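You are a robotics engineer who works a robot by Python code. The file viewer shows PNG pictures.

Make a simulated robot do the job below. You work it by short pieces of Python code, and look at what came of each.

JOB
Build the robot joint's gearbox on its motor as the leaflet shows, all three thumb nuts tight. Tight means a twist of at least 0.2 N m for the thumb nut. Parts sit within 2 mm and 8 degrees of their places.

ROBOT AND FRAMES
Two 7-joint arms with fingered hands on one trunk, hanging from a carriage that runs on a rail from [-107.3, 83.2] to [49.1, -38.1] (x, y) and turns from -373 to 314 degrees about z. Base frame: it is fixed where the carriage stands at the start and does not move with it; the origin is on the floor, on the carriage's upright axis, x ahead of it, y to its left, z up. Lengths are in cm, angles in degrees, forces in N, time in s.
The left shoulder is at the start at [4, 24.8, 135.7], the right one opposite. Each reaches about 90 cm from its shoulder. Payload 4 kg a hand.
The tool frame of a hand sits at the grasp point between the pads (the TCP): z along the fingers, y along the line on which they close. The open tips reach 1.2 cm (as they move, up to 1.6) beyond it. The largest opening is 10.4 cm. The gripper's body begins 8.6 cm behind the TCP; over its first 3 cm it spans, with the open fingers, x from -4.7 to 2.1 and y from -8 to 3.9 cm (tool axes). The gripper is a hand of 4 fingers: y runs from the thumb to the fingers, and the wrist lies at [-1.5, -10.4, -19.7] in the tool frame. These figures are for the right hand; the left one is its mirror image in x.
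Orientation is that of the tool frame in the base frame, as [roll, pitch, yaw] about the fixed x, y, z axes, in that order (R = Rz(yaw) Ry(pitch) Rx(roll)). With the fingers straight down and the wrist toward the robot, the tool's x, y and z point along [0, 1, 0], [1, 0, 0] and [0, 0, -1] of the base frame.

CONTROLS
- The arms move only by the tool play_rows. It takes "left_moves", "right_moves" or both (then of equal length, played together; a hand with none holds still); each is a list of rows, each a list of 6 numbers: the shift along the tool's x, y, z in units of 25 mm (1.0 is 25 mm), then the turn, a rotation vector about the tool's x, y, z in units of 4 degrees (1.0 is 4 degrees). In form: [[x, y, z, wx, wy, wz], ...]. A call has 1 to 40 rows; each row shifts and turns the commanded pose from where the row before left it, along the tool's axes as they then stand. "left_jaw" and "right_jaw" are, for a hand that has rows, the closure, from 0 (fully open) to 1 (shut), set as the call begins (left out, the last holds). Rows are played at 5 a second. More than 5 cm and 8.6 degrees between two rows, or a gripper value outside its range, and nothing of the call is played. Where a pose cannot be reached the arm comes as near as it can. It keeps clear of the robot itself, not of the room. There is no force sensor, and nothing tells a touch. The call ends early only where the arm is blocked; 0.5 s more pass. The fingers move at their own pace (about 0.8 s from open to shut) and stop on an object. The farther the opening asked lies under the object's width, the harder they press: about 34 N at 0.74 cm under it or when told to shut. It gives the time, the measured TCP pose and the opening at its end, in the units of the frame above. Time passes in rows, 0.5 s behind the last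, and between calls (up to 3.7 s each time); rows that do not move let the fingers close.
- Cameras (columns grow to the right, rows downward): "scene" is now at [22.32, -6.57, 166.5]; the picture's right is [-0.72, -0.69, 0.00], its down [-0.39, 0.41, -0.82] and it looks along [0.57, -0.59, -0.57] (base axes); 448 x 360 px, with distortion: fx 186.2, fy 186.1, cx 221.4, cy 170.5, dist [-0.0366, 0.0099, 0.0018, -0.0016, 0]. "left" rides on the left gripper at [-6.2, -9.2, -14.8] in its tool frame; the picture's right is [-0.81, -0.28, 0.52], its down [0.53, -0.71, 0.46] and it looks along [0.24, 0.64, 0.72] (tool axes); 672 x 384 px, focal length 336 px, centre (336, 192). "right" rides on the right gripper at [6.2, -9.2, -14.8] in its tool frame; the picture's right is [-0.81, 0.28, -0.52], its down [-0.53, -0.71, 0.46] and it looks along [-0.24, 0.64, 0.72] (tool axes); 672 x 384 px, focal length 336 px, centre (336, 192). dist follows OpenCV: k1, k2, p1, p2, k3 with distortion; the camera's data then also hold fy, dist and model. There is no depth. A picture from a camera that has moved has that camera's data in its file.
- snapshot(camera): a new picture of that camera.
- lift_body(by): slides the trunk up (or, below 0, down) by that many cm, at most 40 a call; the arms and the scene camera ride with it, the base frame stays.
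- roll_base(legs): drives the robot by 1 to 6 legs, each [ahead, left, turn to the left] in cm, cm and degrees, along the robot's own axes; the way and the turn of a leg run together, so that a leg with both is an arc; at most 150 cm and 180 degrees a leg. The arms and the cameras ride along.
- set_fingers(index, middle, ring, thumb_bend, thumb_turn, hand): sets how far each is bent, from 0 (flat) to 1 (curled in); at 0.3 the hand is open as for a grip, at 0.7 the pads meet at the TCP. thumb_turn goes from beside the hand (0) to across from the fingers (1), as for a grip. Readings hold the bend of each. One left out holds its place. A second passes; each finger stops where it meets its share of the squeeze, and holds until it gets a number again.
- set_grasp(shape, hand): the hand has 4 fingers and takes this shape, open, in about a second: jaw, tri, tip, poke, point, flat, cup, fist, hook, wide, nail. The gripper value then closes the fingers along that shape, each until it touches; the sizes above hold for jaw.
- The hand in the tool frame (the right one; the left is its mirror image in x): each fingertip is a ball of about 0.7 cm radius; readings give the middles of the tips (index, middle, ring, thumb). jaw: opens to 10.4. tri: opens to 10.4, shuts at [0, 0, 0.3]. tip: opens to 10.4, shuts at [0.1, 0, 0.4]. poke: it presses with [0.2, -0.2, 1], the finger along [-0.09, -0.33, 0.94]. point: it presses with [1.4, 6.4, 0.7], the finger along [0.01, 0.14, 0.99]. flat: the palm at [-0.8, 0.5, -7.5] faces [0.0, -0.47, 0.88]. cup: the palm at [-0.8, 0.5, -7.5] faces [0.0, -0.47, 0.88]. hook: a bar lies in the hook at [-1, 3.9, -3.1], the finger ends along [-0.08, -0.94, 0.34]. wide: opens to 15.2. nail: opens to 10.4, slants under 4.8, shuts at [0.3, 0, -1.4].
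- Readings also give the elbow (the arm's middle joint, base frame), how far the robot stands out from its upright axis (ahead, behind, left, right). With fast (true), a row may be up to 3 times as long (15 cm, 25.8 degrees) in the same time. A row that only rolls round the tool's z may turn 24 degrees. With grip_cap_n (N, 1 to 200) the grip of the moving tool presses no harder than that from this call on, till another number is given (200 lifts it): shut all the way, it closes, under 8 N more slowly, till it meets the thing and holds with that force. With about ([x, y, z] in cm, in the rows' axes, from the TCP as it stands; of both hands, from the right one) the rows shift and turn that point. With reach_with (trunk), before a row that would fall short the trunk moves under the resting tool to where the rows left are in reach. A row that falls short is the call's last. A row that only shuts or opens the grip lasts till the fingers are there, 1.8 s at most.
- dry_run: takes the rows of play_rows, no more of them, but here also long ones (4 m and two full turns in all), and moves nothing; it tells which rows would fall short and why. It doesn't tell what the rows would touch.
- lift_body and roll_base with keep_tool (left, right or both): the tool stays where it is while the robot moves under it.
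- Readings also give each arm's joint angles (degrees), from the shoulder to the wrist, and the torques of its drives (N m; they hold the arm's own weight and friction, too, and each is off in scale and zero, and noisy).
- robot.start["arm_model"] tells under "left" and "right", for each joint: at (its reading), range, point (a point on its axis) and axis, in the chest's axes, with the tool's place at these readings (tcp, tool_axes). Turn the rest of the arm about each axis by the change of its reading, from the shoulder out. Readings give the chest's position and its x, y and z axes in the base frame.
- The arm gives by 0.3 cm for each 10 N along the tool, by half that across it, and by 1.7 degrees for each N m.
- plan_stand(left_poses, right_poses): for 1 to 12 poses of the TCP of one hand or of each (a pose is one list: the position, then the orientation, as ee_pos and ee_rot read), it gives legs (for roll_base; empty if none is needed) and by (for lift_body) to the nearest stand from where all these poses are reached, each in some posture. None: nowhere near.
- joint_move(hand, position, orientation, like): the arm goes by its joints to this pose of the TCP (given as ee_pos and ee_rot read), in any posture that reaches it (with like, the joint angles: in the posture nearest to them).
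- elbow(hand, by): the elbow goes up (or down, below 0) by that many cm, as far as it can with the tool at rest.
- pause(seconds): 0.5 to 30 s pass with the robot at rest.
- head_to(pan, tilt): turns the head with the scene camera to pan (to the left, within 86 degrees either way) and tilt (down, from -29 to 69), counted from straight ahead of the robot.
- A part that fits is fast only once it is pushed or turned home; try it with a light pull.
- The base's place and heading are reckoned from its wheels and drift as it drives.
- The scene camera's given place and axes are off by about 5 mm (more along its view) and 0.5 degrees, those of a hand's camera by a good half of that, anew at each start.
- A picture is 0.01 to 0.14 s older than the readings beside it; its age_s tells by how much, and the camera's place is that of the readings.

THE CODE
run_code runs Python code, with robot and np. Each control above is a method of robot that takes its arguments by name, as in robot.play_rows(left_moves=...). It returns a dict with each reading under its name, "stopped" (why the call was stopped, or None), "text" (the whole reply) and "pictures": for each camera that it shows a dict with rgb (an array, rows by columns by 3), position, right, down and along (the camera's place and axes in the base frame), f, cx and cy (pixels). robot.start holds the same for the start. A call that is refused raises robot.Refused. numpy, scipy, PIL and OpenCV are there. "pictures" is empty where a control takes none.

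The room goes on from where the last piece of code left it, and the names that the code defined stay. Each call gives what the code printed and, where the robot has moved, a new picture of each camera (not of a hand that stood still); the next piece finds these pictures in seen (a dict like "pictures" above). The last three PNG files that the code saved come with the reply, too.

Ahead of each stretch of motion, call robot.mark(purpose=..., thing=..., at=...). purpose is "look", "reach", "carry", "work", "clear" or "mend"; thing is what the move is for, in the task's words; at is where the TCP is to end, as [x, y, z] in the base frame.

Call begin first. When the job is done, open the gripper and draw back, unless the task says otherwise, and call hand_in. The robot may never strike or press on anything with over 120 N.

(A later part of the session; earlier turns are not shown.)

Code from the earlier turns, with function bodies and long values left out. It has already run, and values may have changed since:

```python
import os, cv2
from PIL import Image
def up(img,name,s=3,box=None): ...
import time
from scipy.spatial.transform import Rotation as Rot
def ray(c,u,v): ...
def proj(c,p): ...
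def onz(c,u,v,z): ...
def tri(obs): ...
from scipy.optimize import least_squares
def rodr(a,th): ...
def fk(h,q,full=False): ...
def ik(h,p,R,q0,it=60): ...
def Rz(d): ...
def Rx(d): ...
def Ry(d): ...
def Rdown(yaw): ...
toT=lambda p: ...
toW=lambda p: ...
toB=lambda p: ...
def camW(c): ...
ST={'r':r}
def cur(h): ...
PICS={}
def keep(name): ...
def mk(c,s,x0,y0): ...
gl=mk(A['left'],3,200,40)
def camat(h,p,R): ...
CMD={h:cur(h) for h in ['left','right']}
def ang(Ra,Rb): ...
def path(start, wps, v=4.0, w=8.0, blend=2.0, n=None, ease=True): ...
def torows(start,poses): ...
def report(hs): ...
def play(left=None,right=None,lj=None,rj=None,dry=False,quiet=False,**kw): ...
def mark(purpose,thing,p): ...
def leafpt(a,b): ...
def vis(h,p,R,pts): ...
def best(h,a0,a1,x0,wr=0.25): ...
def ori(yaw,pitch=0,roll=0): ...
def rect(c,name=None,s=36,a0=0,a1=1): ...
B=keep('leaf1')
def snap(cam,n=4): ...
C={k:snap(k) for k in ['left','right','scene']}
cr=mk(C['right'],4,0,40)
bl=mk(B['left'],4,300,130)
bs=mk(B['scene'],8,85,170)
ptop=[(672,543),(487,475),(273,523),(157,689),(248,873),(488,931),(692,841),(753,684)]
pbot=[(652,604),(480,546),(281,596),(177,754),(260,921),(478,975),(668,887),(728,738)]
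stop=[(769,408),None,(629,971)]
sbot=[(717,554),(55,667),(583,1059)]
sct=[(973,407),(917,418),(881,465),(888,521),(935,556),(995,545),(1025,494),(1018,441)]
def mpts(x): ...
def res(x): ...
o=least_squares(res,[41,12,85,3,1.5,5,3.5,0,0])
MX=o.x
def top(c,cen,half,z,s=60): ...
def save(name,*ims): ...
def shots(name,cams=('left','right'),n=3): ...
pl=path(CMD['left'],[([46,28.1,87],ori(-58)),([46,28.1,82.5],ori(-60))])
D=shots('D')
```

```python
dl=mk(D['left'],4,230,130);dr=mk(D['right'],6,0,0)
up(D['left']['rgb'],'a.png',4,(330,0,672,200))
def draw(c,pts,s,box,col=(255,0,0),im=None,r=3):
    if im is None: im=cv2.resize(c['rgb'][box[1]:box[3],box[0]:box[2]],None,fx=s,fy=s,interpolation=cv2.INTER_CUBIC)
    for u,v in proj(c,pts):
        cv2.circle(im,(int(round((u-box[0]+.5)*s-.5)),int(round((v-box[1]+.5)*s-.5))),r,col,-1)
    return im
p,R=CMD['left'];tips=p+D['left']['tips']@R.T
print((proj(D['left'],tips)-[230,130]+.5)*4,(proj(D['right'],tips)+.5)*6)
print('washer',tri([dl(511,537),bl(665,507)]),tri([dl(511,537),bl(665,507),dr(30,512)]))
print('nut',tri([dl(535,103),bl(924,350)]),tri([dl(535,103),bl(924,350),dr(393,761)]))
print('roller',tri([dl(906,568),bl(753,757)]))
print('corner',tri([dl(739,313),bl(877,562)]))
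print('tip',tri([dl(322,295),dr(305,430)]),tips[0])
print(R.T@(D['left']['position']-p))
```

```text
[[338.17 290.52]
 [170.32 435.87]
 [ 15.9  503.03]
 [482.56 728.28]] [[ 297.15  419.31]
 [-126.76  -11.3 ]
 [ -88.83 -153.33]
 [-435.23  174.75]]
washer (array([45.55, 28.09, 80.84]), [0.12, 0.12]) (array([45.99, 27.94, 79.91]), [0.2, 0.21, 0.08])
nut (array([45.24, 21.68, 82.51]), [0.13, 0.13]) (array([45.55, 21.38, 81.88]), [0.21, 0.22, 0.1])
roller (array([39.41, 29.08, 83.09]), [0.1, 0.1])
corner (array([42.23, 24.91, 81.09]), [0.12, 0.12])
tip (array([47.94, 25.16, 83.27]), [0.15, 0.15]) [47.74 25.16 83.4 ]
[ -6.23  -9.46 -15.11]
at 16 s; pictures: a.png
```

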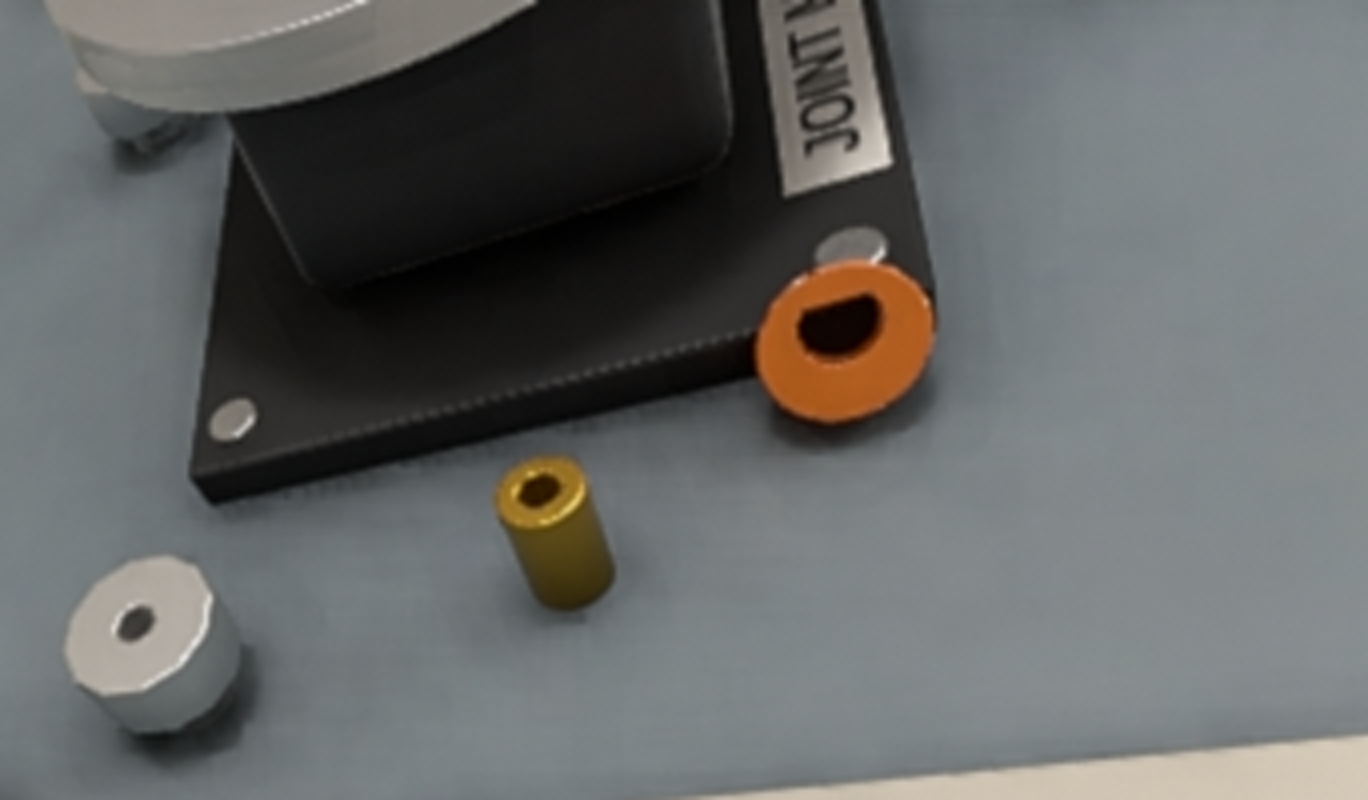

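```python
from scipy.sparse import lil_matrix
MNT={'left':np.array([-6.17,-9.27,-14.85]),'right':np.array([6.17,-9.27,-14.85])}
AXN={'left':np.array([[-0.8100,-0.2755,0.5177],[0.5337,-0.7125,0.4555],[0.2434,0.6452,0.7242]]).T}
u_,_,vt=np.linalg.svd(AXN['left']);AXN['left']=u_@vt
AXN['right']=np.diag([-1,1,1])@AXN['left']@np.diag([-1,1,1])
def axes(c):
    u_,_,vt=np.linalg.svd(np.array([c['right'],c['down'],c['along']]).T);return u_@vt
def toolest(c,h):
    R=axes(c)@AXN[h].T;p=c['position']-R@MNT[h]
    if 'read' in c:
        p=(p+c['read'][0])/2;R=Rot.from_matrix([R,c['read'][1]]).mean().as_matrix()
    return p,R
MC={'left':np.zeros(6),'right':np.zeros(6)}
def rv(d): return Rot.from_rotvec(np.radians(d)).as_matrix()
def mkcam(c,h,p,R,m=None):
    m=MC[h] if m is None else m
    ax=R@rv(m[3:])@AXN[h]
    return dict(rgb=c['rgb'] if c else None,position=p+R@(MNT[h]+m[:3]),right=ax[:,0],down=ax[:,1],along=ax[:,2],f=336.1,cx=336.,cy=192.,p=p,R=R,hand=h)
OBS=[]  # (pic,hand,name,u,v,sigma)
def ob(pic,h,name,f,x,y,sg=.4): _,u,v=f(x,y);OBS.append((pic,h,name,u,v,sg))
idn=lambda x,y:(None,x,y)
dl2=mk(D['left'],4,330,0)
for n,f,pic,h,x,y in [('washer',bl,'leaf1','left',665,507),('washer',dl,'D','left',511,537),('washer',cr,'C','right',20,182),
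  ('nut2',bl,'leaf1','left',924,350),('nut2',dl,'D','left',535,103),('nut2',cr,'C','right',261,347),
  ('rA',bl,'leaf1','left',507,289),('rA',cr,'C','right',286,11),('rB',bl,'leaf1','left',753,757),('rB',dl,'D','left',906,568),
  ('rC',bl,'leaf1','left',1188,571),('rC',dl2,'D','left',540,490),('bc',bl,'leaf1','left',877,562),('bc',dl,'D','left',739,313),
  ('boltFL',bl,'leaf1','left',1167,275),('boltFL',dl2,'D','left',232,417),('corFL',bl,'leaf1','left',1097,277),('corFL',dl2,'D','left',191,474),
  ('bear',cr,'C','right',1249,905),('bear',gl,'stand','left',711,828),('rD',cr,'C','right',996,1038),('rD',gl,'stand','left',704,1023),
  ('cov',gl,'stand','left',1357,637),('cov',idn,'stand','right',73,258),('pb1',bl,'leaf1','left',1468,88),
  ('leafBL',bl,'leaf1','left',284,158),('leafBL',gl,'stand','left',134,912)]: ob(pic,h,n,f,x,y)
for k in range(8): ob('C','right','pt%d'%k,cr,*ptop[k],.3);ob('C','right','pb%d'%k,cr,*pbot[k],.5)
for k in range(3):
    ob('C','right','sb%d'%k,cr,*sbot[k],.5)
    if stop[k]: ob('C','right','st%d'%k,cr,*stop[k],.3)
# leaflet patches
LP=[('leaf1','right'),('C','right'),('leaf1','left'),('D','left'),('stand','left'),('stand','right')]
s_=16
RI={k:cv2.cvtColor(rect(PICS[k[0]][k[1]],s=s_),cv2.COLOR_RGB2GRAY) for k in LP}
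ref=RI[LP[0]];cs=cv2.goodFeaturesToTrack(cv2.GaussianBlur(ref,(0,0),2),70,.03,30,mask=cv2.erode((ref>0).astype(np.uint8),np.ones((45,45))))[:,0].astype(int)
def lp(x,y): return leafpt(x/(42*s_-1),y/(30*s_-1))
cnt={}
for i,(x,y) in enumerate(cs):
    if min(x,y)<20 or x>ref.shape[1]-21 or y>ref.shape[0]-21: continue
    t=ref[y-18:y+19,x-18:x+19];got=[]
    for k in LP[1:]:
        im=np.pad(RI[k],30);w=im[y+30-42:y+30+43,x+30-42:x+30+43]
        if w.shape!=(85,85):continue
        m=cv2.matchTemplate(w,t,cv2.TM_CCOEFF_NORMED);j=np.unravel_index(m.argmax(),m.shape)
        if m.max()<.86 or min(j)<1 or max(j)>47: continue
        sub=lambda a,b,c_:(a-c_)/(2*(a-2*b+c_))
        dx=j[1]-24+sub(*m[j[0],j[1]-1:j[1]+2]);dy=j[0]-24+sub(*m[j[0]-1:j[0]+2,j[1]])
        got.append((k,proj(PICS[k[0]][k[1]],lp(x+dx,y+dy))[0]));cnt[k]=cnt.get(k,0)+1
    if got:
        got.append((LP[0],proj(B['right'],lp(x,y))[0]))
        for k,uv in got: OBS.append((k[0],k[1],'L%d'%i,uv[0],uv[1],.4))
print(cnt)
TIPOBS=[('D','left','D','left',0,*dl(322,295)[1:]),('D','left','D','left',3,*dl(465,735)[1:]),('C','right','D','left',0,*dr(305,430)[1:])]
PTS={};PD={}
def motor_named(x):
    pb,pt,sb,st=mpts(x[:9]);d={}
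    for k in range(8): d['pb%d'%k]=pb[k];d['pt%d'%k]=pt[k]
    for k in range(3): d['sb%d'%k]=sb[k];d['st%d'%k]=st[k]
    d['sh']=np.array([x[0],x[1],x[2]+x[9]])
    return d
MX=np.r_[MX[:9],2.3]
def BA(verbose=True):
    global MX
    pics=sorted({(o[0],o[1]) for o in OBS}|{(o[0],o[1]) for o in TIPOBS});mn=motor_named(MX)
    names=sorted({o[2] for o in OBS if o[2] not in mn})
    T0={k:toolest(PICS[k[0]][k[1]],k[1]) for k in pics}
    for n in names:
        if n not in PTS: PTS[n]=tri([(PICS[o[0]][o[1]],o[3],o[4]) for o in OBS if o[2]==n])[0]
    x0=np.r_[MC['left'],MC['right'],MX,np.concatenate([PD.get(k,np.zeros(6)) for k in pics]),np.concatenate([PTS[n] for n in names])]
    i0=22+6*len(pics);G={k:[o for o in OBS if (o[0],o[1])==k] for k in pics}
    GU={k:np.array([o[3:6] for o in G[k]]).reshape(-1,3) for k in pics}
    def f(x,parts=False):
        m={'left':x[:6],'right':x[6:12]};pt=motor_named(x[12:22]);pt.update(zip(names,x[i0:].reshape(-1,3)))
        e=[x[:12]/np.tile([.3]*3+[.3]*3,2),[(x[21]-2.3)/.5],x[22:i0]/np.tile([.07]*3+[.12]*3,len(pics))];cams={};ee={}
        for i,k in enumerate(pics):
            d=x[22+6*i:28+6*i];cams[k]=mkcam(PICS[k[0]][k[1]],k[1],T0[k][0]+d[:3],rv(d[3:])@T0[k][1],m[k[1]])
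            if G[k]:
                r_=proj(cams[k],[pt[o[2]] for o in G[k]])-GU[k][:,:2];ee[k]=r_
                r_=r_/GU[k][:,2:];e.append((r_/(1+(r_/2.5)**2)**.25).ravel())
        for pa,ha,pb_,hb,j,u,v in TIPOBS:
            cb=cams[(pb_,hb)];e.append((proj(cams[(pa,ha)],cb['p']+cb['R']@PICS[pb_][hb]['tips'][j])[0]-[u,v])/1.5)
        return (cams,pt,ee,e) if parts else np.concatenate(e)
    o=least_squares(f,x0,method='lm',max_nfev=15*len(x0));x=o.x
    MC['left'],MC['right'],MX=x[:6],x[6:12],x[12:22]
    cams,pt,ee,e=f(x,True);PTS.update(pt)
    for i,k in enumerate(pics): PD[k]=x[22+6*i:28+6*i];PICS[k[0]][k[1]]['fit']=cams[k]
    sd=np.sqrt(np.diag(np.linalg.inv(o.jac.T@o.jac)))
    if verbose:
        print('mount',MC,sd[:12]);print('motor',MX,sd[12:22])
        for k in pics[-10:]: print(k,PD[k],'rms',np.sqrt((ee[k]**2).mean()).round(2) if k in ee else '')
        print({n:(PTS[n].round(2).tolist(),sd[i0+3*names.index(n)+2].round(2)) for n in names if n[0]!='L'});print(e[-len(TIPOBS):])
t=time.time();BA();print(time.time()-t)
```

```text
{('C', 'right'): 32, ('stand', 'left'): 26, ('D', 'left'): 18, ('stand', 'right'): 3, ('leaf1', 'left'): 5}
mount {'left': array([-0.06, -0.02,  0.31, -0.22, -0.11,  0.23]), 'right': array([ 0.13, -0.32, -0.28, -0.23, -0.03, -0.1 ])} [0.07 0.06 0.1  0.13 0.12 0.13 0.11 0.1  0.11 0.13 0.12 0.13]
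motor [40.05 11.08 87.5   3.61  2.2   5.17  4.66  0.6   0.58  2.3 ] [0.07 0.08 0.11 0.01 0.03 0.02 0.04 0.16 0.18 0.5 ]
('C', 'right') [-0.01  0.    0.03  0.02 -0.03 -0.03] rms 0.18
('D', 'left') [-0.05 -0.01 -0.02 -0.01  0.   -0.03] rms 0.05
('leaf1', 'left') [ 0.05  0.01 -0.03  0.05  0.01  0.03] rms 0.1
('leaf1', 'right') [-0.01  0.   -0.01  0.01 -0.01  0.02] rms 0.05
('stand', 'left') [ 0.02 -0.    0.03 -0.05 -0.05 -0.03] rms 0.12
('stand', 'right') [ 0.01 -0.   -0.01 -0.04 -0.    0.03] rms 0.07
{'bc': ([42.28, 24.76, 80.74], np.float64(0.15)), 'bear': ([50.66, -2.57, 80.69], np.float64(0.19)), 'boltFL': ([44.59, 16.74, 81.21], np.float64(0.13)), 'corFL': ([45.32, 17.68, 81.06], np.float64(0.13)), 'cov': ([45.98, -27.54, 81.81], np.float64(0.22)), 'leafBL': ([61.64, 32.17, 80.4], np.float64(0.19)), 'nut2': ([45.33, 21.47, 82.1], np.float64(0.11)), 'rA': ([51.97, 28.28, 82.14], np.float64(0.13)), 'rB': ([39.45, 28.95, 82.79], np.float64(0.17)), 'rC': ([39.25, 20.5, 82.11], np.float64(0.13)), 'rD': ([43.44, 1.02, 82.18], np.float64(0.2)), 'washer': ([45.69, 27.9, 80.34], np.float64(0.11))}
[array([-0.36, -0.51]), array([0.09, 1.38]), array([0.29, 0.16])]
1.9146709442138672
at 16 s; pictures: none, as the robot has not moved
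```

```python
OFF={h:PICS['D' if h=='left' else 'C'][h]['fit']['p']-CMD[h][0] for h in ['left','right']};print(OFF)
ZT=80.05
tg=np.array([45.69,27.9,79.6])-OFF['left']+CMD['left'][1]@[0,0.06,0]
pl=path(CMD['left'],[(tg,None)],v=1.0)
play(left=pl);print(ST['r']['left_fingertips'],ST['r']['left_joint torques'])
def hold(h,n=1): return [CMD[h]]*n
play(left=hold('left'),lj=1,grip_cap_n=5);print(ST['r']['left_fingertips'],ST['r']['left_joint torques'])
E=shots('E')
def crop(c,box,s): return cv2.resize(c['rgb'][box[1]:box[3],box[0]:box[2]],None,fx=s,fy=s,interpolation=cv2.INTER_CUBIC)
save('a.png',crop(E['left'],(260,170,420,340),5),crop(E['right'],(0,20,120,160),6))
```

```text
{'left': array([-0.16,  0.09,  0.13]), 'right': array([ 0.11, -0.1 ,  0.08])}
left at [45.93 27.91 79.85] err [0.05 0.15 0.38] rot err [ 0.14 -0.04  0.3 ] w 5.45 q [7.7, 43.1, -29.6, 85.1, 74.9, -49.0, -57.4]
[[0.0, 3.35, -0.82], [0.86, -0.46, -4.69], [2.52, -0.67, -5.4], [-0.14, -3.7, -1.07]] [7.39, 6.4, 3.92, 3.09, -0.27, 0.57, -0.09]
left at [45.88 27.81 79.49] err [-0.01  0.05  0.02] rot err [-0.05  0.09  0.1 ] w 4.04 q [7.6, 42.8, -29.7, 84.4, 75.0, -48.7, -58.1]
[[-0.1, 2.6, -1.39], [0.86, -0.46, -4.69], [2.52, -0.67, -5.4], [-0.11, -2.91, -1.49]] [9.9, 7.88, 6.76, 5.66, 0.47, 0.31, 0.06]
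at 19 s; pictures: scene, left, a.png
```

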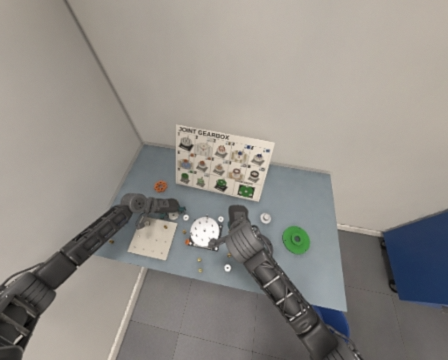

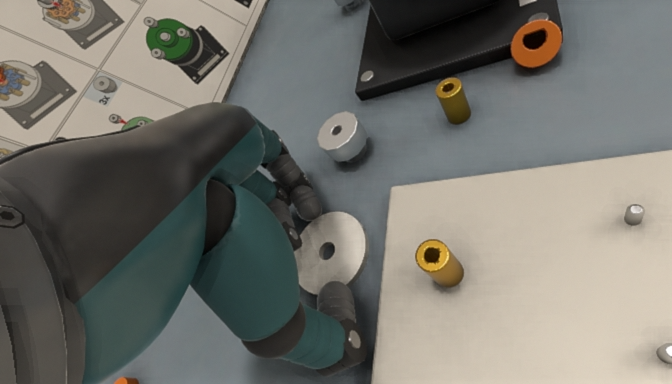

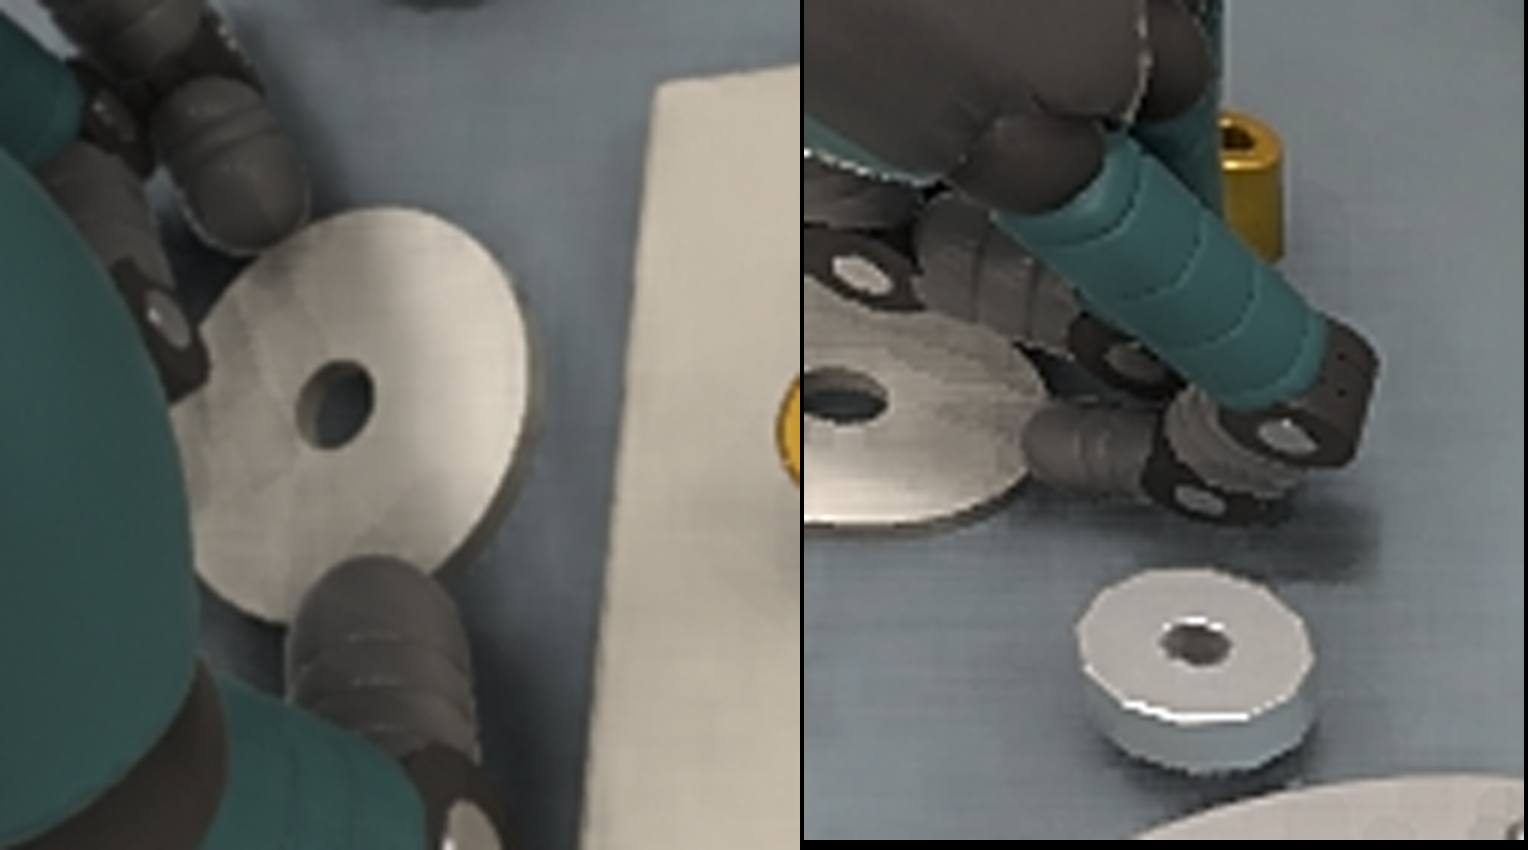

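```python
p0=CMD['left'][0]
pl=path(CMD['left'],[(p0+[0,0,3.2],None,0.8),(p0+[0,0,8],None,2)],blend=1)
pr=path(CMD['right'],[([43.3,0.6,89.5],ori(60))],n=len(pl))
mark('carry','white washer',[40.05,11.08,87.5])
play(left=pl,right=pr);print(ST['r']['left_fingertips'])
F=shots('F')
save('a.png',crop(F['left'],(260,170,420,340),5))
up(F['right']['rgb'],'b.png',4,(120,0,450,320))
```

```text
left at [45.73 27.6  87.54] err [-0.16 -0.16  0.07] rot err [0.04 0.14 0.1 ] w 3.64 q [6.7, 50.2, -26.5, 97.9, 74.5, -53.7, -47.2]
right at [43.38  0.57 89.59] err [ 0.08 -0.03  0.09] rot err [-0.05 -0.09 -0.  ] w 2.85 q [22.0, 25.4, -52.7, 102.9, 37.7, -59.2, -8.1]
[[-0.2, 2.57, -1.31], [0.94, -0.28, -5.63], [2.52, -0.48, -6.38], [-0.26, -2.73, -1.59]]
at 21 s; pictures: scene, right, left, a.png, b.png
```

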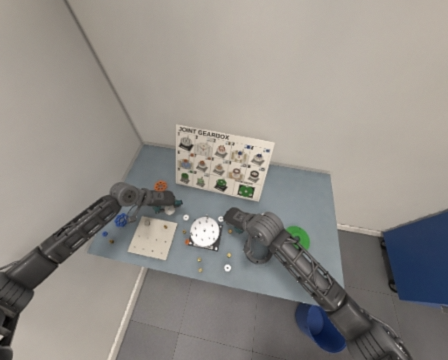

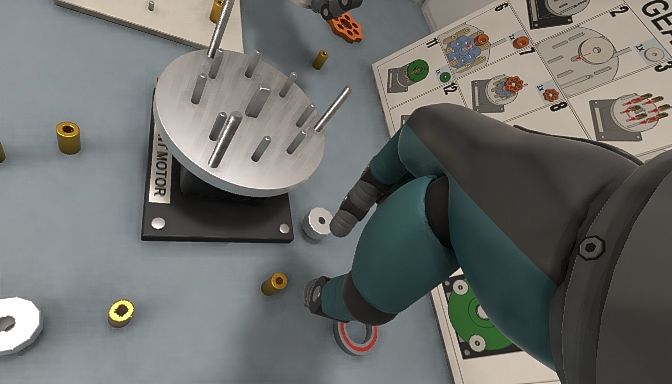

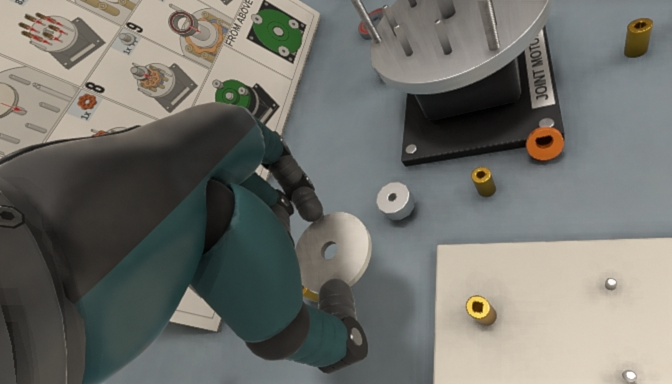

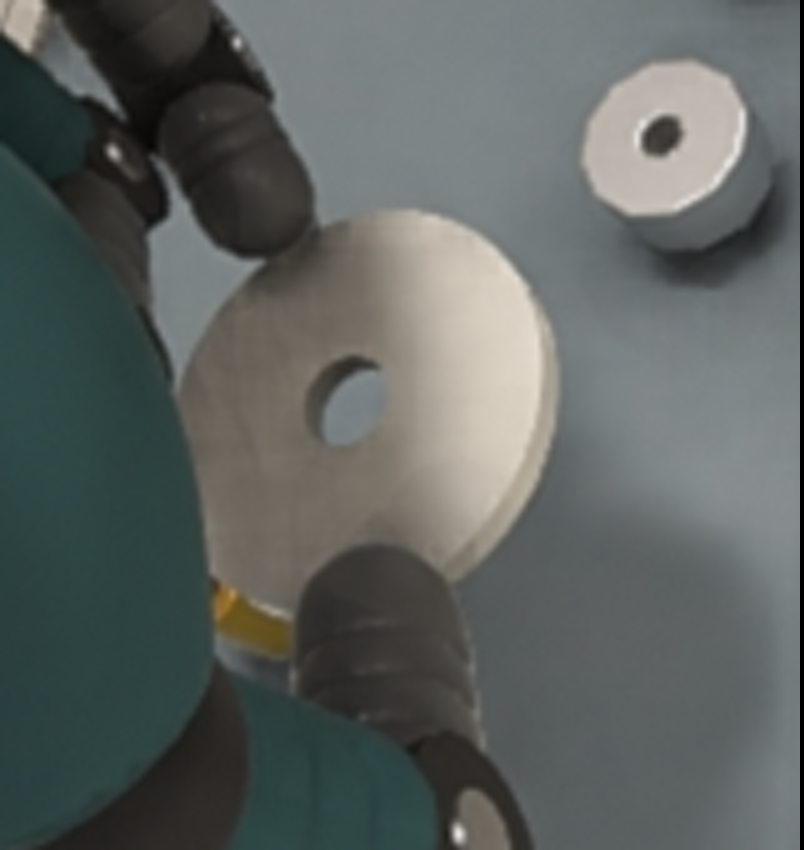

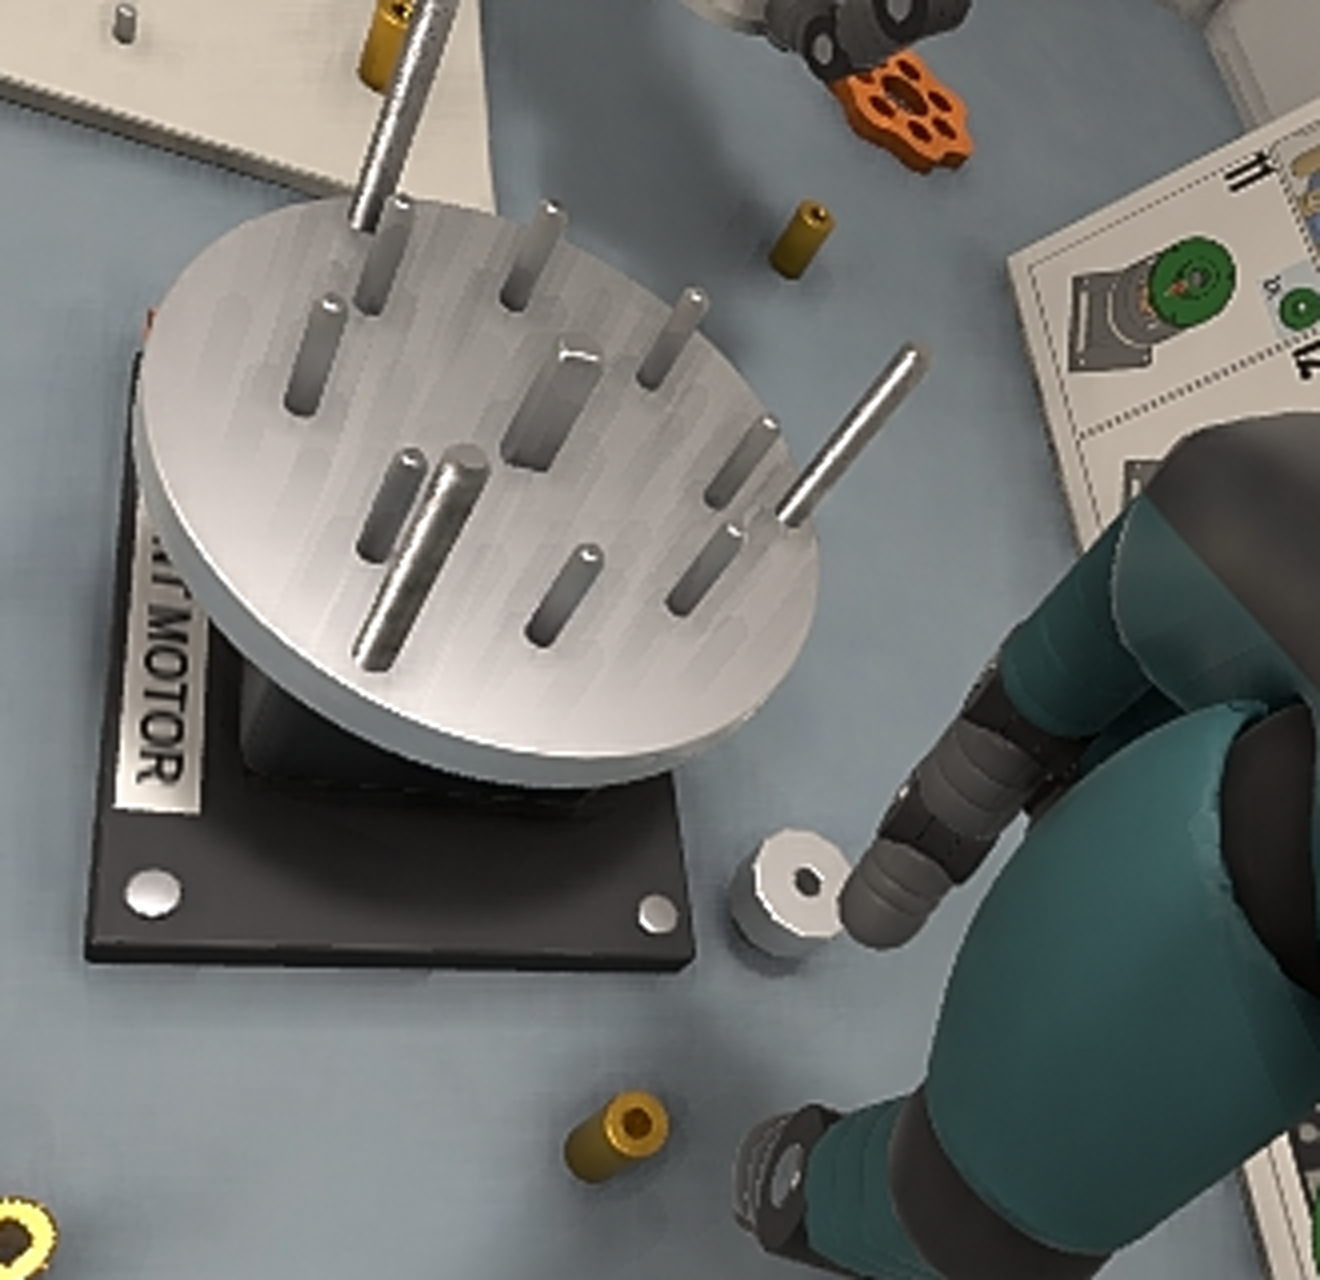

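```python
f_=mk(F['right'],4,120,0)
for k,u in enumerate([(768,424),(697,296),(553,208),(402,203),(331,301),(409,457),(590,552),(735,531)]): ob('F','right','pt%d'%k,f_,*u,.3)
for k,u in enumerate([(718,496),(652,379),(516,298),(370,302),(302,402),(375,547),(543,632),(682,602)]): ob('F','right','pb%d'%k,f_,*u,.5)
for n,u in dict(st0=(917,355),st2=(467,462),sb0=(790,516),sb1=(364,220),sb2=(373,656),rD=(636,1123),nut3=(807,881),rA=(817,212),rB=(402,8),leafBL=(1008,260),boltFR=(657,912),boltNR=(153,890)).items(): ob('F','right',n,f_,*u)
ob('C','right','nut3',cr,936,746);ob('C','right','boltFR',cr,856,875);ob('C','right','boltNR',cr,509,1270)
for n,u in dict(nut2=(392.1,196.5),rB=(477.5,306.5),rC=(481.5,174),bc=(437,245),boltFL=(411,149)).items(): ob('F','left',n,idn,*u,.7)
BA()
from scipy.ndimage import map_coordinates,gaussian_filter
def fitcam(c):
    if 'fit' in c: return c['fit']
    h=c['hand'];return mkcam(c,h,*toolest(c,h))
def edges(c,uv,nrm,w=3.,sign=0,ch=None,sig=.5):
    im=c['rgb'].astype(float)
    ims=[im[...,k] for k in range(3)] if ch is None else [im@np.array(ch,float)]
    t=np.arange(-w,w+.01,.1);X=uv[:,None,:]+t[None,:,None]*nrm[:,None,:]
    g=np.array([np.gradient(map_coordinates(gaussian_filter(i,sig),[X[...,1],X[...,0]],order=3,mode='nearest'),.1,axis=1) for i in ims])
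    g=np.sqrt((g**2).mean(0)) if sign==0 else sign*g.mean(0)
    j=g.argmax(1);ok=(j>0)&(j<len(t)-1)
    return uv+t[j][:,None]*nrm,np.where(ok,g.max(1),0)
def circ(cen,Rm,r,a): 
    a=np.radians(a);return np.array(cen)+np.c_[r*np.cos(a),r*np.sin(a),0*a]@Rm.T
def curvefit(model,x0,prior,iters=(4,2.5,1.5,1.5),gmin=6):
    # model(x)-> list of (cam, pts(N,3), pts_next(N,3), sign, ch)
    x=np.array(x0,float);x0=x.copy();prior=np.array(prior,float)
    for w in iters:
        E_=[]
        for c,p,q,sg,ch in model(x):
            uv=proj(c,p);t=proj(c,q)-uv;t/=np.linalg.norm(t,axis=1)[:,None];n=np.c_[-t[:,1],t[:,0]]
            e,g=edges(c,uv,n,w,sg,ch);E_.append((e,n,g>gmin))
        def f(x):
            r_=[(x-x0)/prior]
            for (c,p,*_),(e,n,ok) in zip(model(x),E_):
                d=((proj(c,p)-e)*n).sum(1)[ok]/.4;r_.append(d/(1+(d/1.2)**2)**.4)
            return np.concatenate(r_)
        o=least_squares(f,x);x=o.x
    sd=np.sqrt(np.diag(np.linalg.inv(o.jac.T@o.jac)))
    return x,sd,E_
def arc(c,cen,Rm,r,a0=0,a1=360,n=40,sg=0,ch=None):
    a=np.linspace(a0,a1,n);return (c,circ(cen,Rm,r,a),circ(cen,Rm,r,a+.5),sg,ch)
def overlay(c,box,s,curves=(),E_=None,dots=()):
    im=crop(c,box,s).copy();cols=[(255,0,0),(0,255,0),(0,128,255),(255,0,255),(255,255,0)]
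    tp=lambda uv:((np.array(uv)-box[:2]+.5)*s-.5)
    for i,p in enumerate(curves): cv2.polylines(im,[(tp(proj(c,p))*16).round().astype(np.int32)],False,cols[i%5],1,cv2.LINE_AA,4)
    for e,n,ok in E_ or []:
        for u in tp(e[ok]): cv2.circle(im,tuple((u*16).round().astype(int).tolist()),28,(0,255,255),-1,cv2.LINE_AA,4)
    for p in dots: cv2.circle(im,tuple((tp(proj(c,p)[0])*16).round().astype(int).tolist()),32,(255,0,0),-1,cv2.LINE_AA,4)
    return im
def tcam(c,h): return mkcam(c,h,np.zeros(3),np.eye(3))
AA=np.linspace(0,360,73)
c=fitcam(D['left'])
md=lambda x:[arc(c,[x[0],x[1],PTS['washer'][2]],np.eye(3),x[2],-200,80),arc(c,[x[0],x[1],PTS['washer'][2]],np.eye(3),x[3],n=16)]
x,sd,E_=curvefit(md,[*PTS['washer'][:2],2.25,.45],[1,1,1,1],(1.5,1));print(x,sd);RW=x[2:]
i1=overlay(c,(310,215,410,315),6,[m[1] for m in md(x)],E_)
c=tcam(F['left'],'left')
md=lambda x:[arc(c,x[:3],rv([x[3],x[4],0]),RW[0],-10,60,15),arc(c,x[:3],rv([x[3],x[4],0]),RW[0],105,240),arc(c,x[:3],rv([x[3],x[4],0]),RW[0],-70,-55,4),arc(c,x[:3],rv([x[3],x[4],0]),RW[1],n=20)]
o_,d_=ray(c,260+346/5,170+402/5);x0=o_+d_*(-1-o_[2])/d_[2]
x,sd,E_=curvefit(md,[*x0,0,0],[1,1,1,20,20],(3,1.5,1));print(x,sd);WX=x
save('a.png',i1,overlay(c,(280,200,390,310),6,[m[1] for m in md(x)],E_))
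```

```text
mount {'left': array([-0.11, -0.01,  0.27, -0.12, -0.06,  0.27]), 'right': array([ 0.05, -0.37, -0.28, -0.17,  0.03, -0.04])} [0.06 0.06 0.1  0.11 0.11 0.12 0.08 0.07 0.1  0.1  0.09 0.11]
motor [39.99 11.08 87.53  3.61  2.17  5.18  4.54  0.49  0.63  2.3 ] [0.05 0.06 0.1  0.01 0.02 0.02 0.03 0.13 0.14 0.5 ]
('C', 'right') [-0.04  0.06  0.05  0.07 -0.05 -0.04] rms 0.23
('D', 'left') [-0.06 -0.03 -0.01  0.02  0.02 -0.03] rms 0.06
('F', 'left') [-0.01  0.01  0.01 -0.03  0.    0.02] rms 0.4
('F', 'right') [ 0.07 -0.03 -0.04 -0.05 -0.02  0.01] rms 0.38
('leaf1', 'left') [ 0.05  0.02 -0.02  0.06  0.    0.  ] rms 0.11
('leaf1', 'right') [-0.02 -0.    0.02  0.04 -0.02  0.02] rms 0.05
('stand', 'left') [ 0.01 -0.04  0.01 -0.03 -0.03 -0.03] rms 0.13
('stand', 'right') [ 0.   -0.   -0.02 -0.05  0.01  0.04] rms 0.07
{'bc': ([42.23, 24.74, 80.78], np.float64(0.14)), 'bear': ([50.58, -2.59, 80.64], np.float64(0.18)), 'boltFL': ([44.53, 16.73, 81.21], np.float64(0.13)), 'boltFR': ([44.63, 5.5, 81.22], np.float64(0.16)), 'boltNR': ([35.46, 5.45, 81.09], np.float64(0.15)), 'corFL': ([45.26, 17.67, 81.08], np.float64(0.13)), 'cov': ([45.88, -27.58, 81.77], np.float64(0.21)), 'leafBL': ([61.54, 32.12, 80.49], np.float64(0.13)), 'nut2': ([45.26, 21.46, 82.14], np.float64(0.1)), 'nut3': ([47.83, 6.08, 82.01], np.float64(0.16)), 'rA': ([51.89, 28.26, 82.19], np.float64(0.11)), 'rB': ([39.39, 28.95, 82.9], np.float64(0.11)), 'rC': ([39.19, 20.5, 82.15], np.float64(0.12)), 'rD': ([43.37, 1.0, 82.07], np.float64(0.14)), 'washer': ([45.62, 27.89, 80.39], np.float64(0.1))}
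[array([-0.59, -0.25]), array([-0.12,  1.52]), array([0.82, 0.26])]
[45.65 27.89  2.22  0.48] [0.01 0.01 0.   0.01]
[-0.2  -0.04 -0.86  1.67  3.45] [0.02 0.04 0.06 0.5  0.42]
at 21 s; pictures: a.png
```

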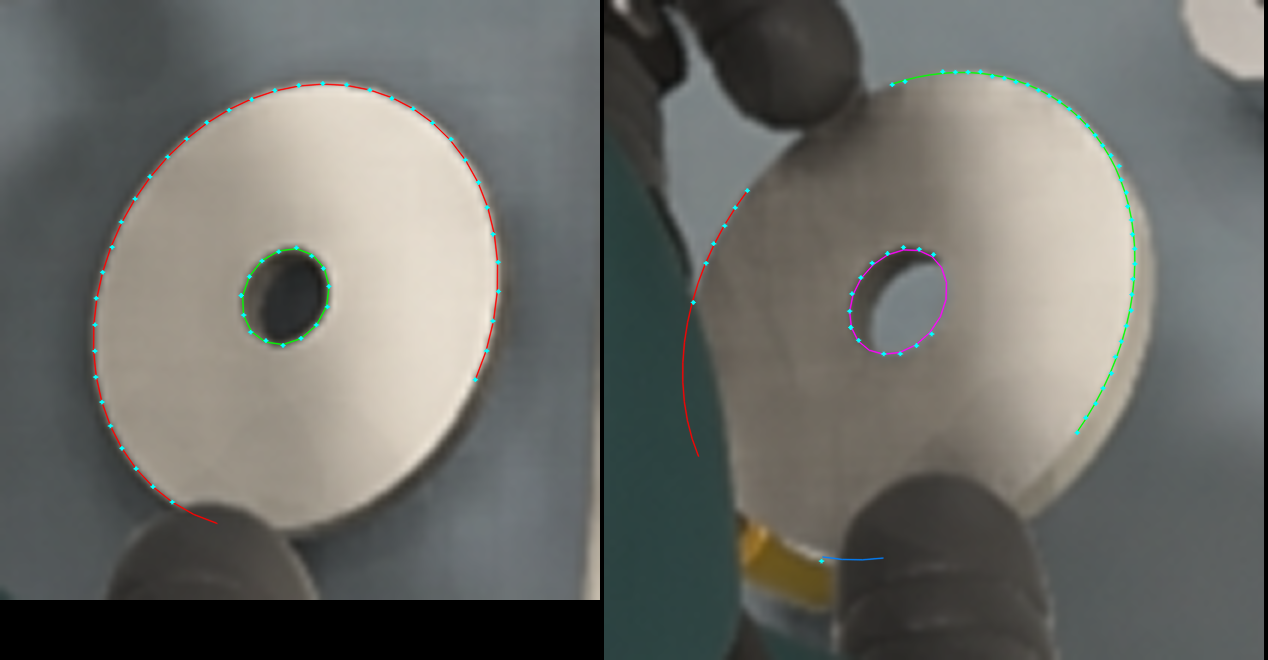

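```python
OFFS={'left':[],'right':[]}
def updoff(D,hs=('left','right')):
    for h in hs:
        OFFS[h].append(fitcam(D[h])['p']-D[h]['cmd'][0]);print(h,'off',OFFS[h][-1])
updoff(D,['left']);updoff(F)
OFF={'left':np.array([-.14,0.,.1]),'right':np.array([.1,-.07,.05])}
Rw=rv([WX[3]*.7,WX[4]*.7,0]);wb=WX[:3]+Rw@[0,0,.3]
Rg=ori(-22.5)@Rw.T
def tcp_for(h,pw,R,pt): return np.array(pw)-R@np.array(pt)-OFF[h]
g=tcp_for('left',[MX[0],MX[1],90.6],Rg,wb)
p0=CMD['left'][0]
pl=path(CMD['left'],[([45,25,93.5],ori(-52)),([g[0]+.5,g[1]+2,94],Rg),([g[0],g[1],93],Rg),(g,Rg,1.5)],v=3.2)
play(left=pl)
G=shots('G')
save('a.png',crop(G['left'],(250,150,480,384),5))
save('b.png',crop(G['right'],(170,0,380,190),6))
```

```text
left off [-0.17  0.07  0.13]
left off [-0.17 -0.02  0.06]
right off [ 0.11 -0.07  0.03]
left at [40.11 11.16 89.79] err [-0.12 -0.04 -0.14] rot err [ 0.04  0.06 -0.38] w 3.64 q [-5.3, 30.6, -32.1, 121.4, 11.8, -62.0, 21.5]
at 23 s; pictures: scene, left, a.png, b.png
```

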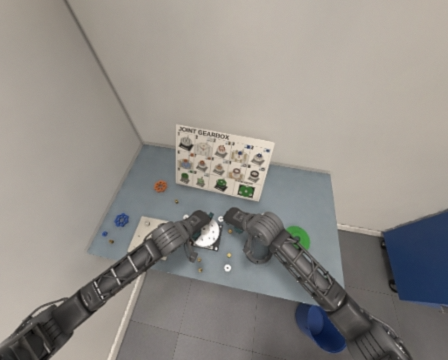

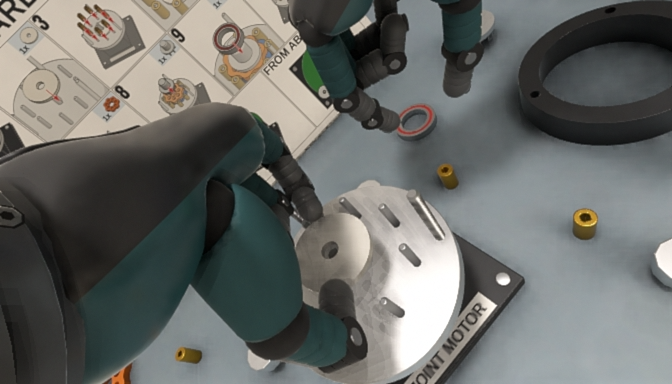

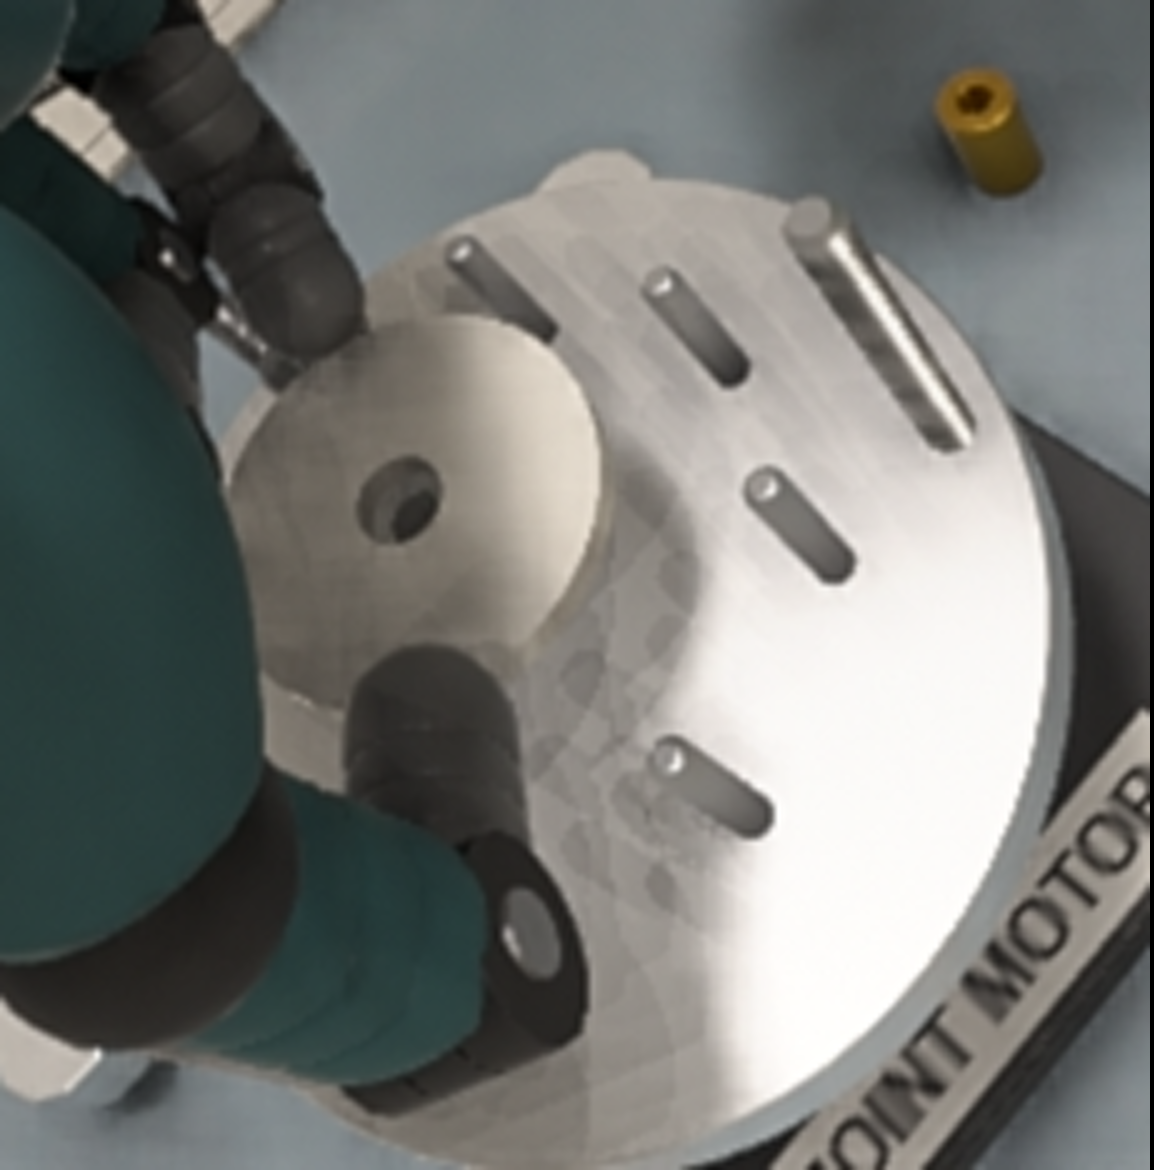

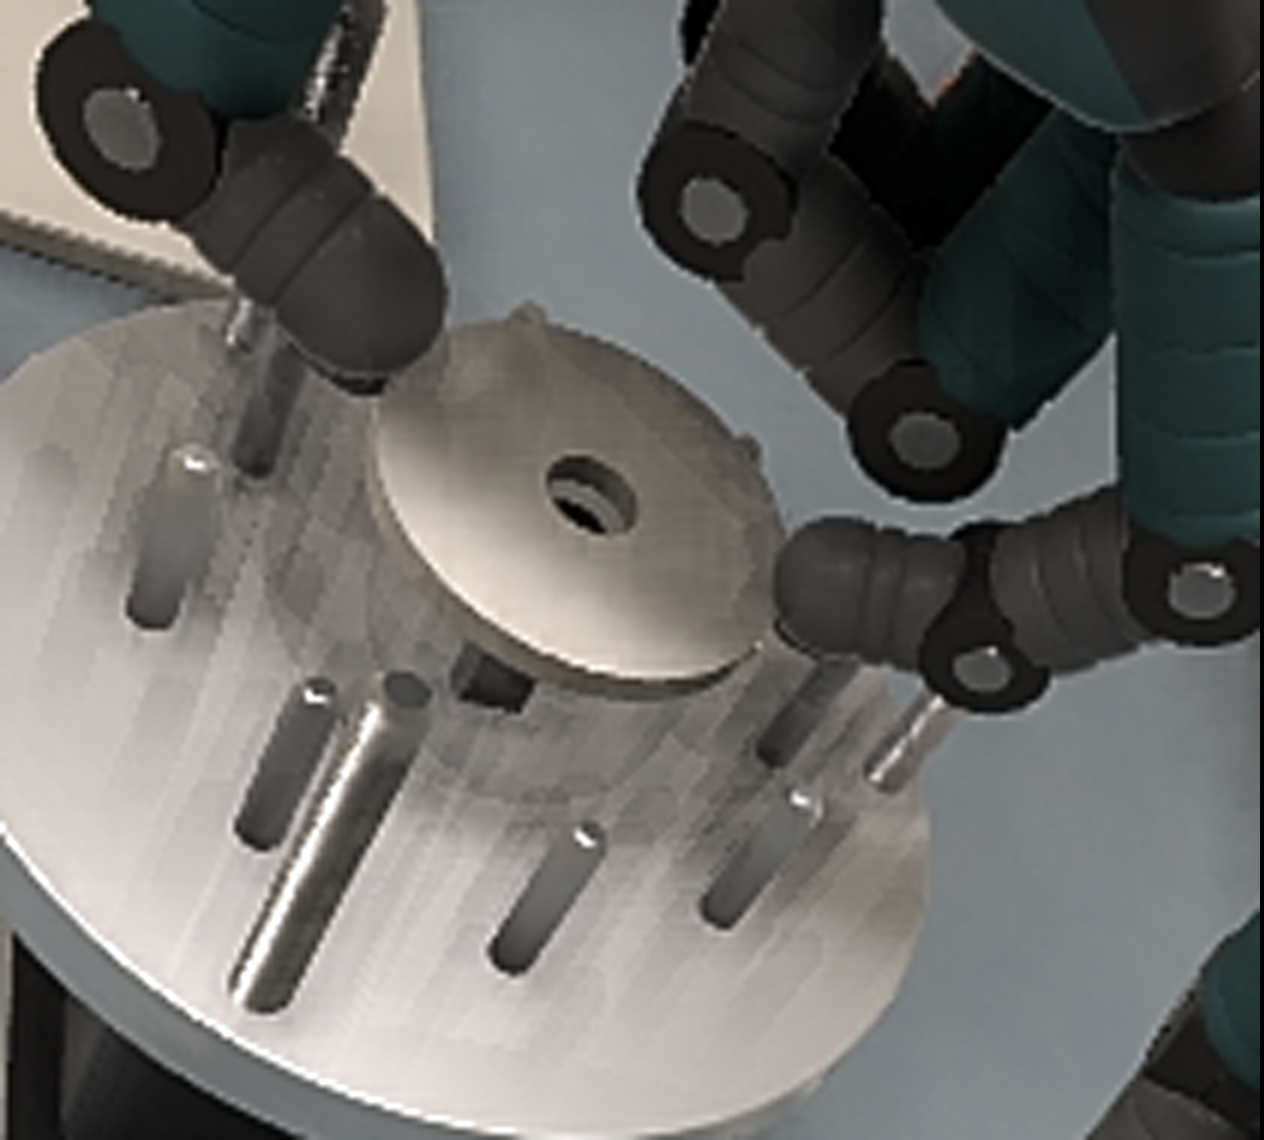

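```python
g_=mk(G['left'],5,250,150)
for n,u in dict(pt7=(461,250),pt6=(663,286),pt5=(765,485),pt4=(669,755),pb6=(731,368),pb5=(836,563),pb4=(752,817),st2=(811,222),sb2=(948,428),rD=(975,98)).items(): ob('G','left',n,g_,*u,.35)
ob('G','left','boltNR',idn,502.3,278.6,.6);ob('G','left','bear',idn,414.5,118.5,.7)
ob('C','right','sh',cr,490,674,.6);ob('F','right','sh',f_,581,357,.6)
BA();updoff(G,['left'])
cl=G['left']['fit'];cr_=dict(F['right']['fit'],rgb=G['right']['rgb'])
md=lambda x:[arc(cl,x[:3],rv([x[3],x[4],0]),RW[0],-150,-30),arc(cl,x[:3],rv([x[3],x[4],0]),RW[0],0,30,8),arc(cl,x[:3],rv([x[3],x[4],0]),RW[1],n=20),arc(cr_,x[:3],rv([x[3],x[4],0]),RW[0],170,320),arc(cr_,x[:3],rv([x[3],x[4],0]),RW[1],n=20)]
x0=cl['p']+cl['R']@WX[:3];print(x0)
x,sd,E_=curvefit(md,[*x0,0,0],[1,1,1,20,20],(3,1.5,1));print(x,sd)
m=md(x);sh=circ(PTS['sh'],np.eye(3),.42,AA)
save('a.png',overlay(cl,(280,200,390,310),6,[k[1] for k in m[:3]]+[sh],E_[:3]),overlay(cr_,(215,35,325,145),6,[k[1] for k in m[3:]]+[sh],E_[3:]))
```

```text
mount {'left': array([-0.12, -0.02,  0.27, -0.14, -0.04,  0.25]), 'right': array([ 0.06, -0.35, -0.29, -0.15, -0.  , -0.04])} [0.06 0.06 0.09 0.1  0.1  0.11 0.07 0.07 0.1  0.1  0.09 0.11]
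motor [39.99 11.07 87.54  3.61  2.17  5.17  4.55  0.5   0.63  2.51] [0.05 0.05 0.09 0.01 0.01 0.01 0.02 0.12 0.13 0.05]
('C', 'right') [-0.04  0.06  0.05  0.05 -0.06 -0.05] rms 0.24
('D', 'left') [-0.05 -0.04 -0.02  0.01  0.03 -0.04] rms 0.06
('F', 'left') [-0.01  0.01  0.01 -0.03  0.    0.02] rms 0.4
('F', 'right') [ 0.07 -0.03 -0.04 -0.07 -0.01  0.01] rms 0.41
('G', 'left') [-0.03  0.01 -0.    0.05 -0.03  0.03] rms 0.39
('leaf1', 'left') [ 0.05  0.02 -0.02  0.05  0.01  0.  ] rms 0.12
('leaf1', 'right') [-0.01  0.01  0.02  0.04 -0.03  0.02] rms 0.05
('stand', 'left') [ 0.01 -0.03  0.02 -0.06 -0.03 -0.04] rms 0.11
('stand', 'right') [ 0.    0.   -0.01 -0.03  0.    0.04] rms 0.06
{'bc': ([42.24, 24.74, 80.77], np.float64(0.14)), 'bear': ([50.5, -2.62, 80.81], np.float64(0.16)), 'boltFL': ([44.54, 16.72, 81.21], np.float64(0.13)), 'boltFR': ([44.63, 5.49, 81.25], np.float64(0.16)), 'boltNR': ([35.47, 5.44, 81.11], np.float64(0.13)), 'corFL': ([45.27, 17.66, 81.08], np.float64(0.13)), 'cov': ([45.88, -27.59, 81.79], np.float64(0.21)), 'leafBL': ([61.55, 32.13, 80.48], np.float64(0.13)), 'nut2': ([45.27, 21.46, 82.13], np.float64(0.1)), 'nut3': ([47.83, 6.07, 82.03], np.float64(0.16)), 'rA': ([51.9, 28.25, 82.18], np.float64(0.11)), 'rB': ([39.39, 28.95, 82.89], np.float64(0.1)), 'rC': ([39.19, 20.49, 82.14], np.float64(0.12)), 'rD': ([43.37, 1.0, 82.12], np.float64(0.12)), 'washer': ([45.63, 27.88, 80.38], np.float64(0.1))}
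[array([-0.58, -0.28]), array([-0.17,  1.44]), array([0.83, 0.26])]
left off [-0.12  0.   -0.04]
[40.   11.08 90.76]
[40.05 11.06 90.64  3.98 -1.82] [0.01 0.   0.01 0.3  0.26]
at 23 s; pictures: a.png
```

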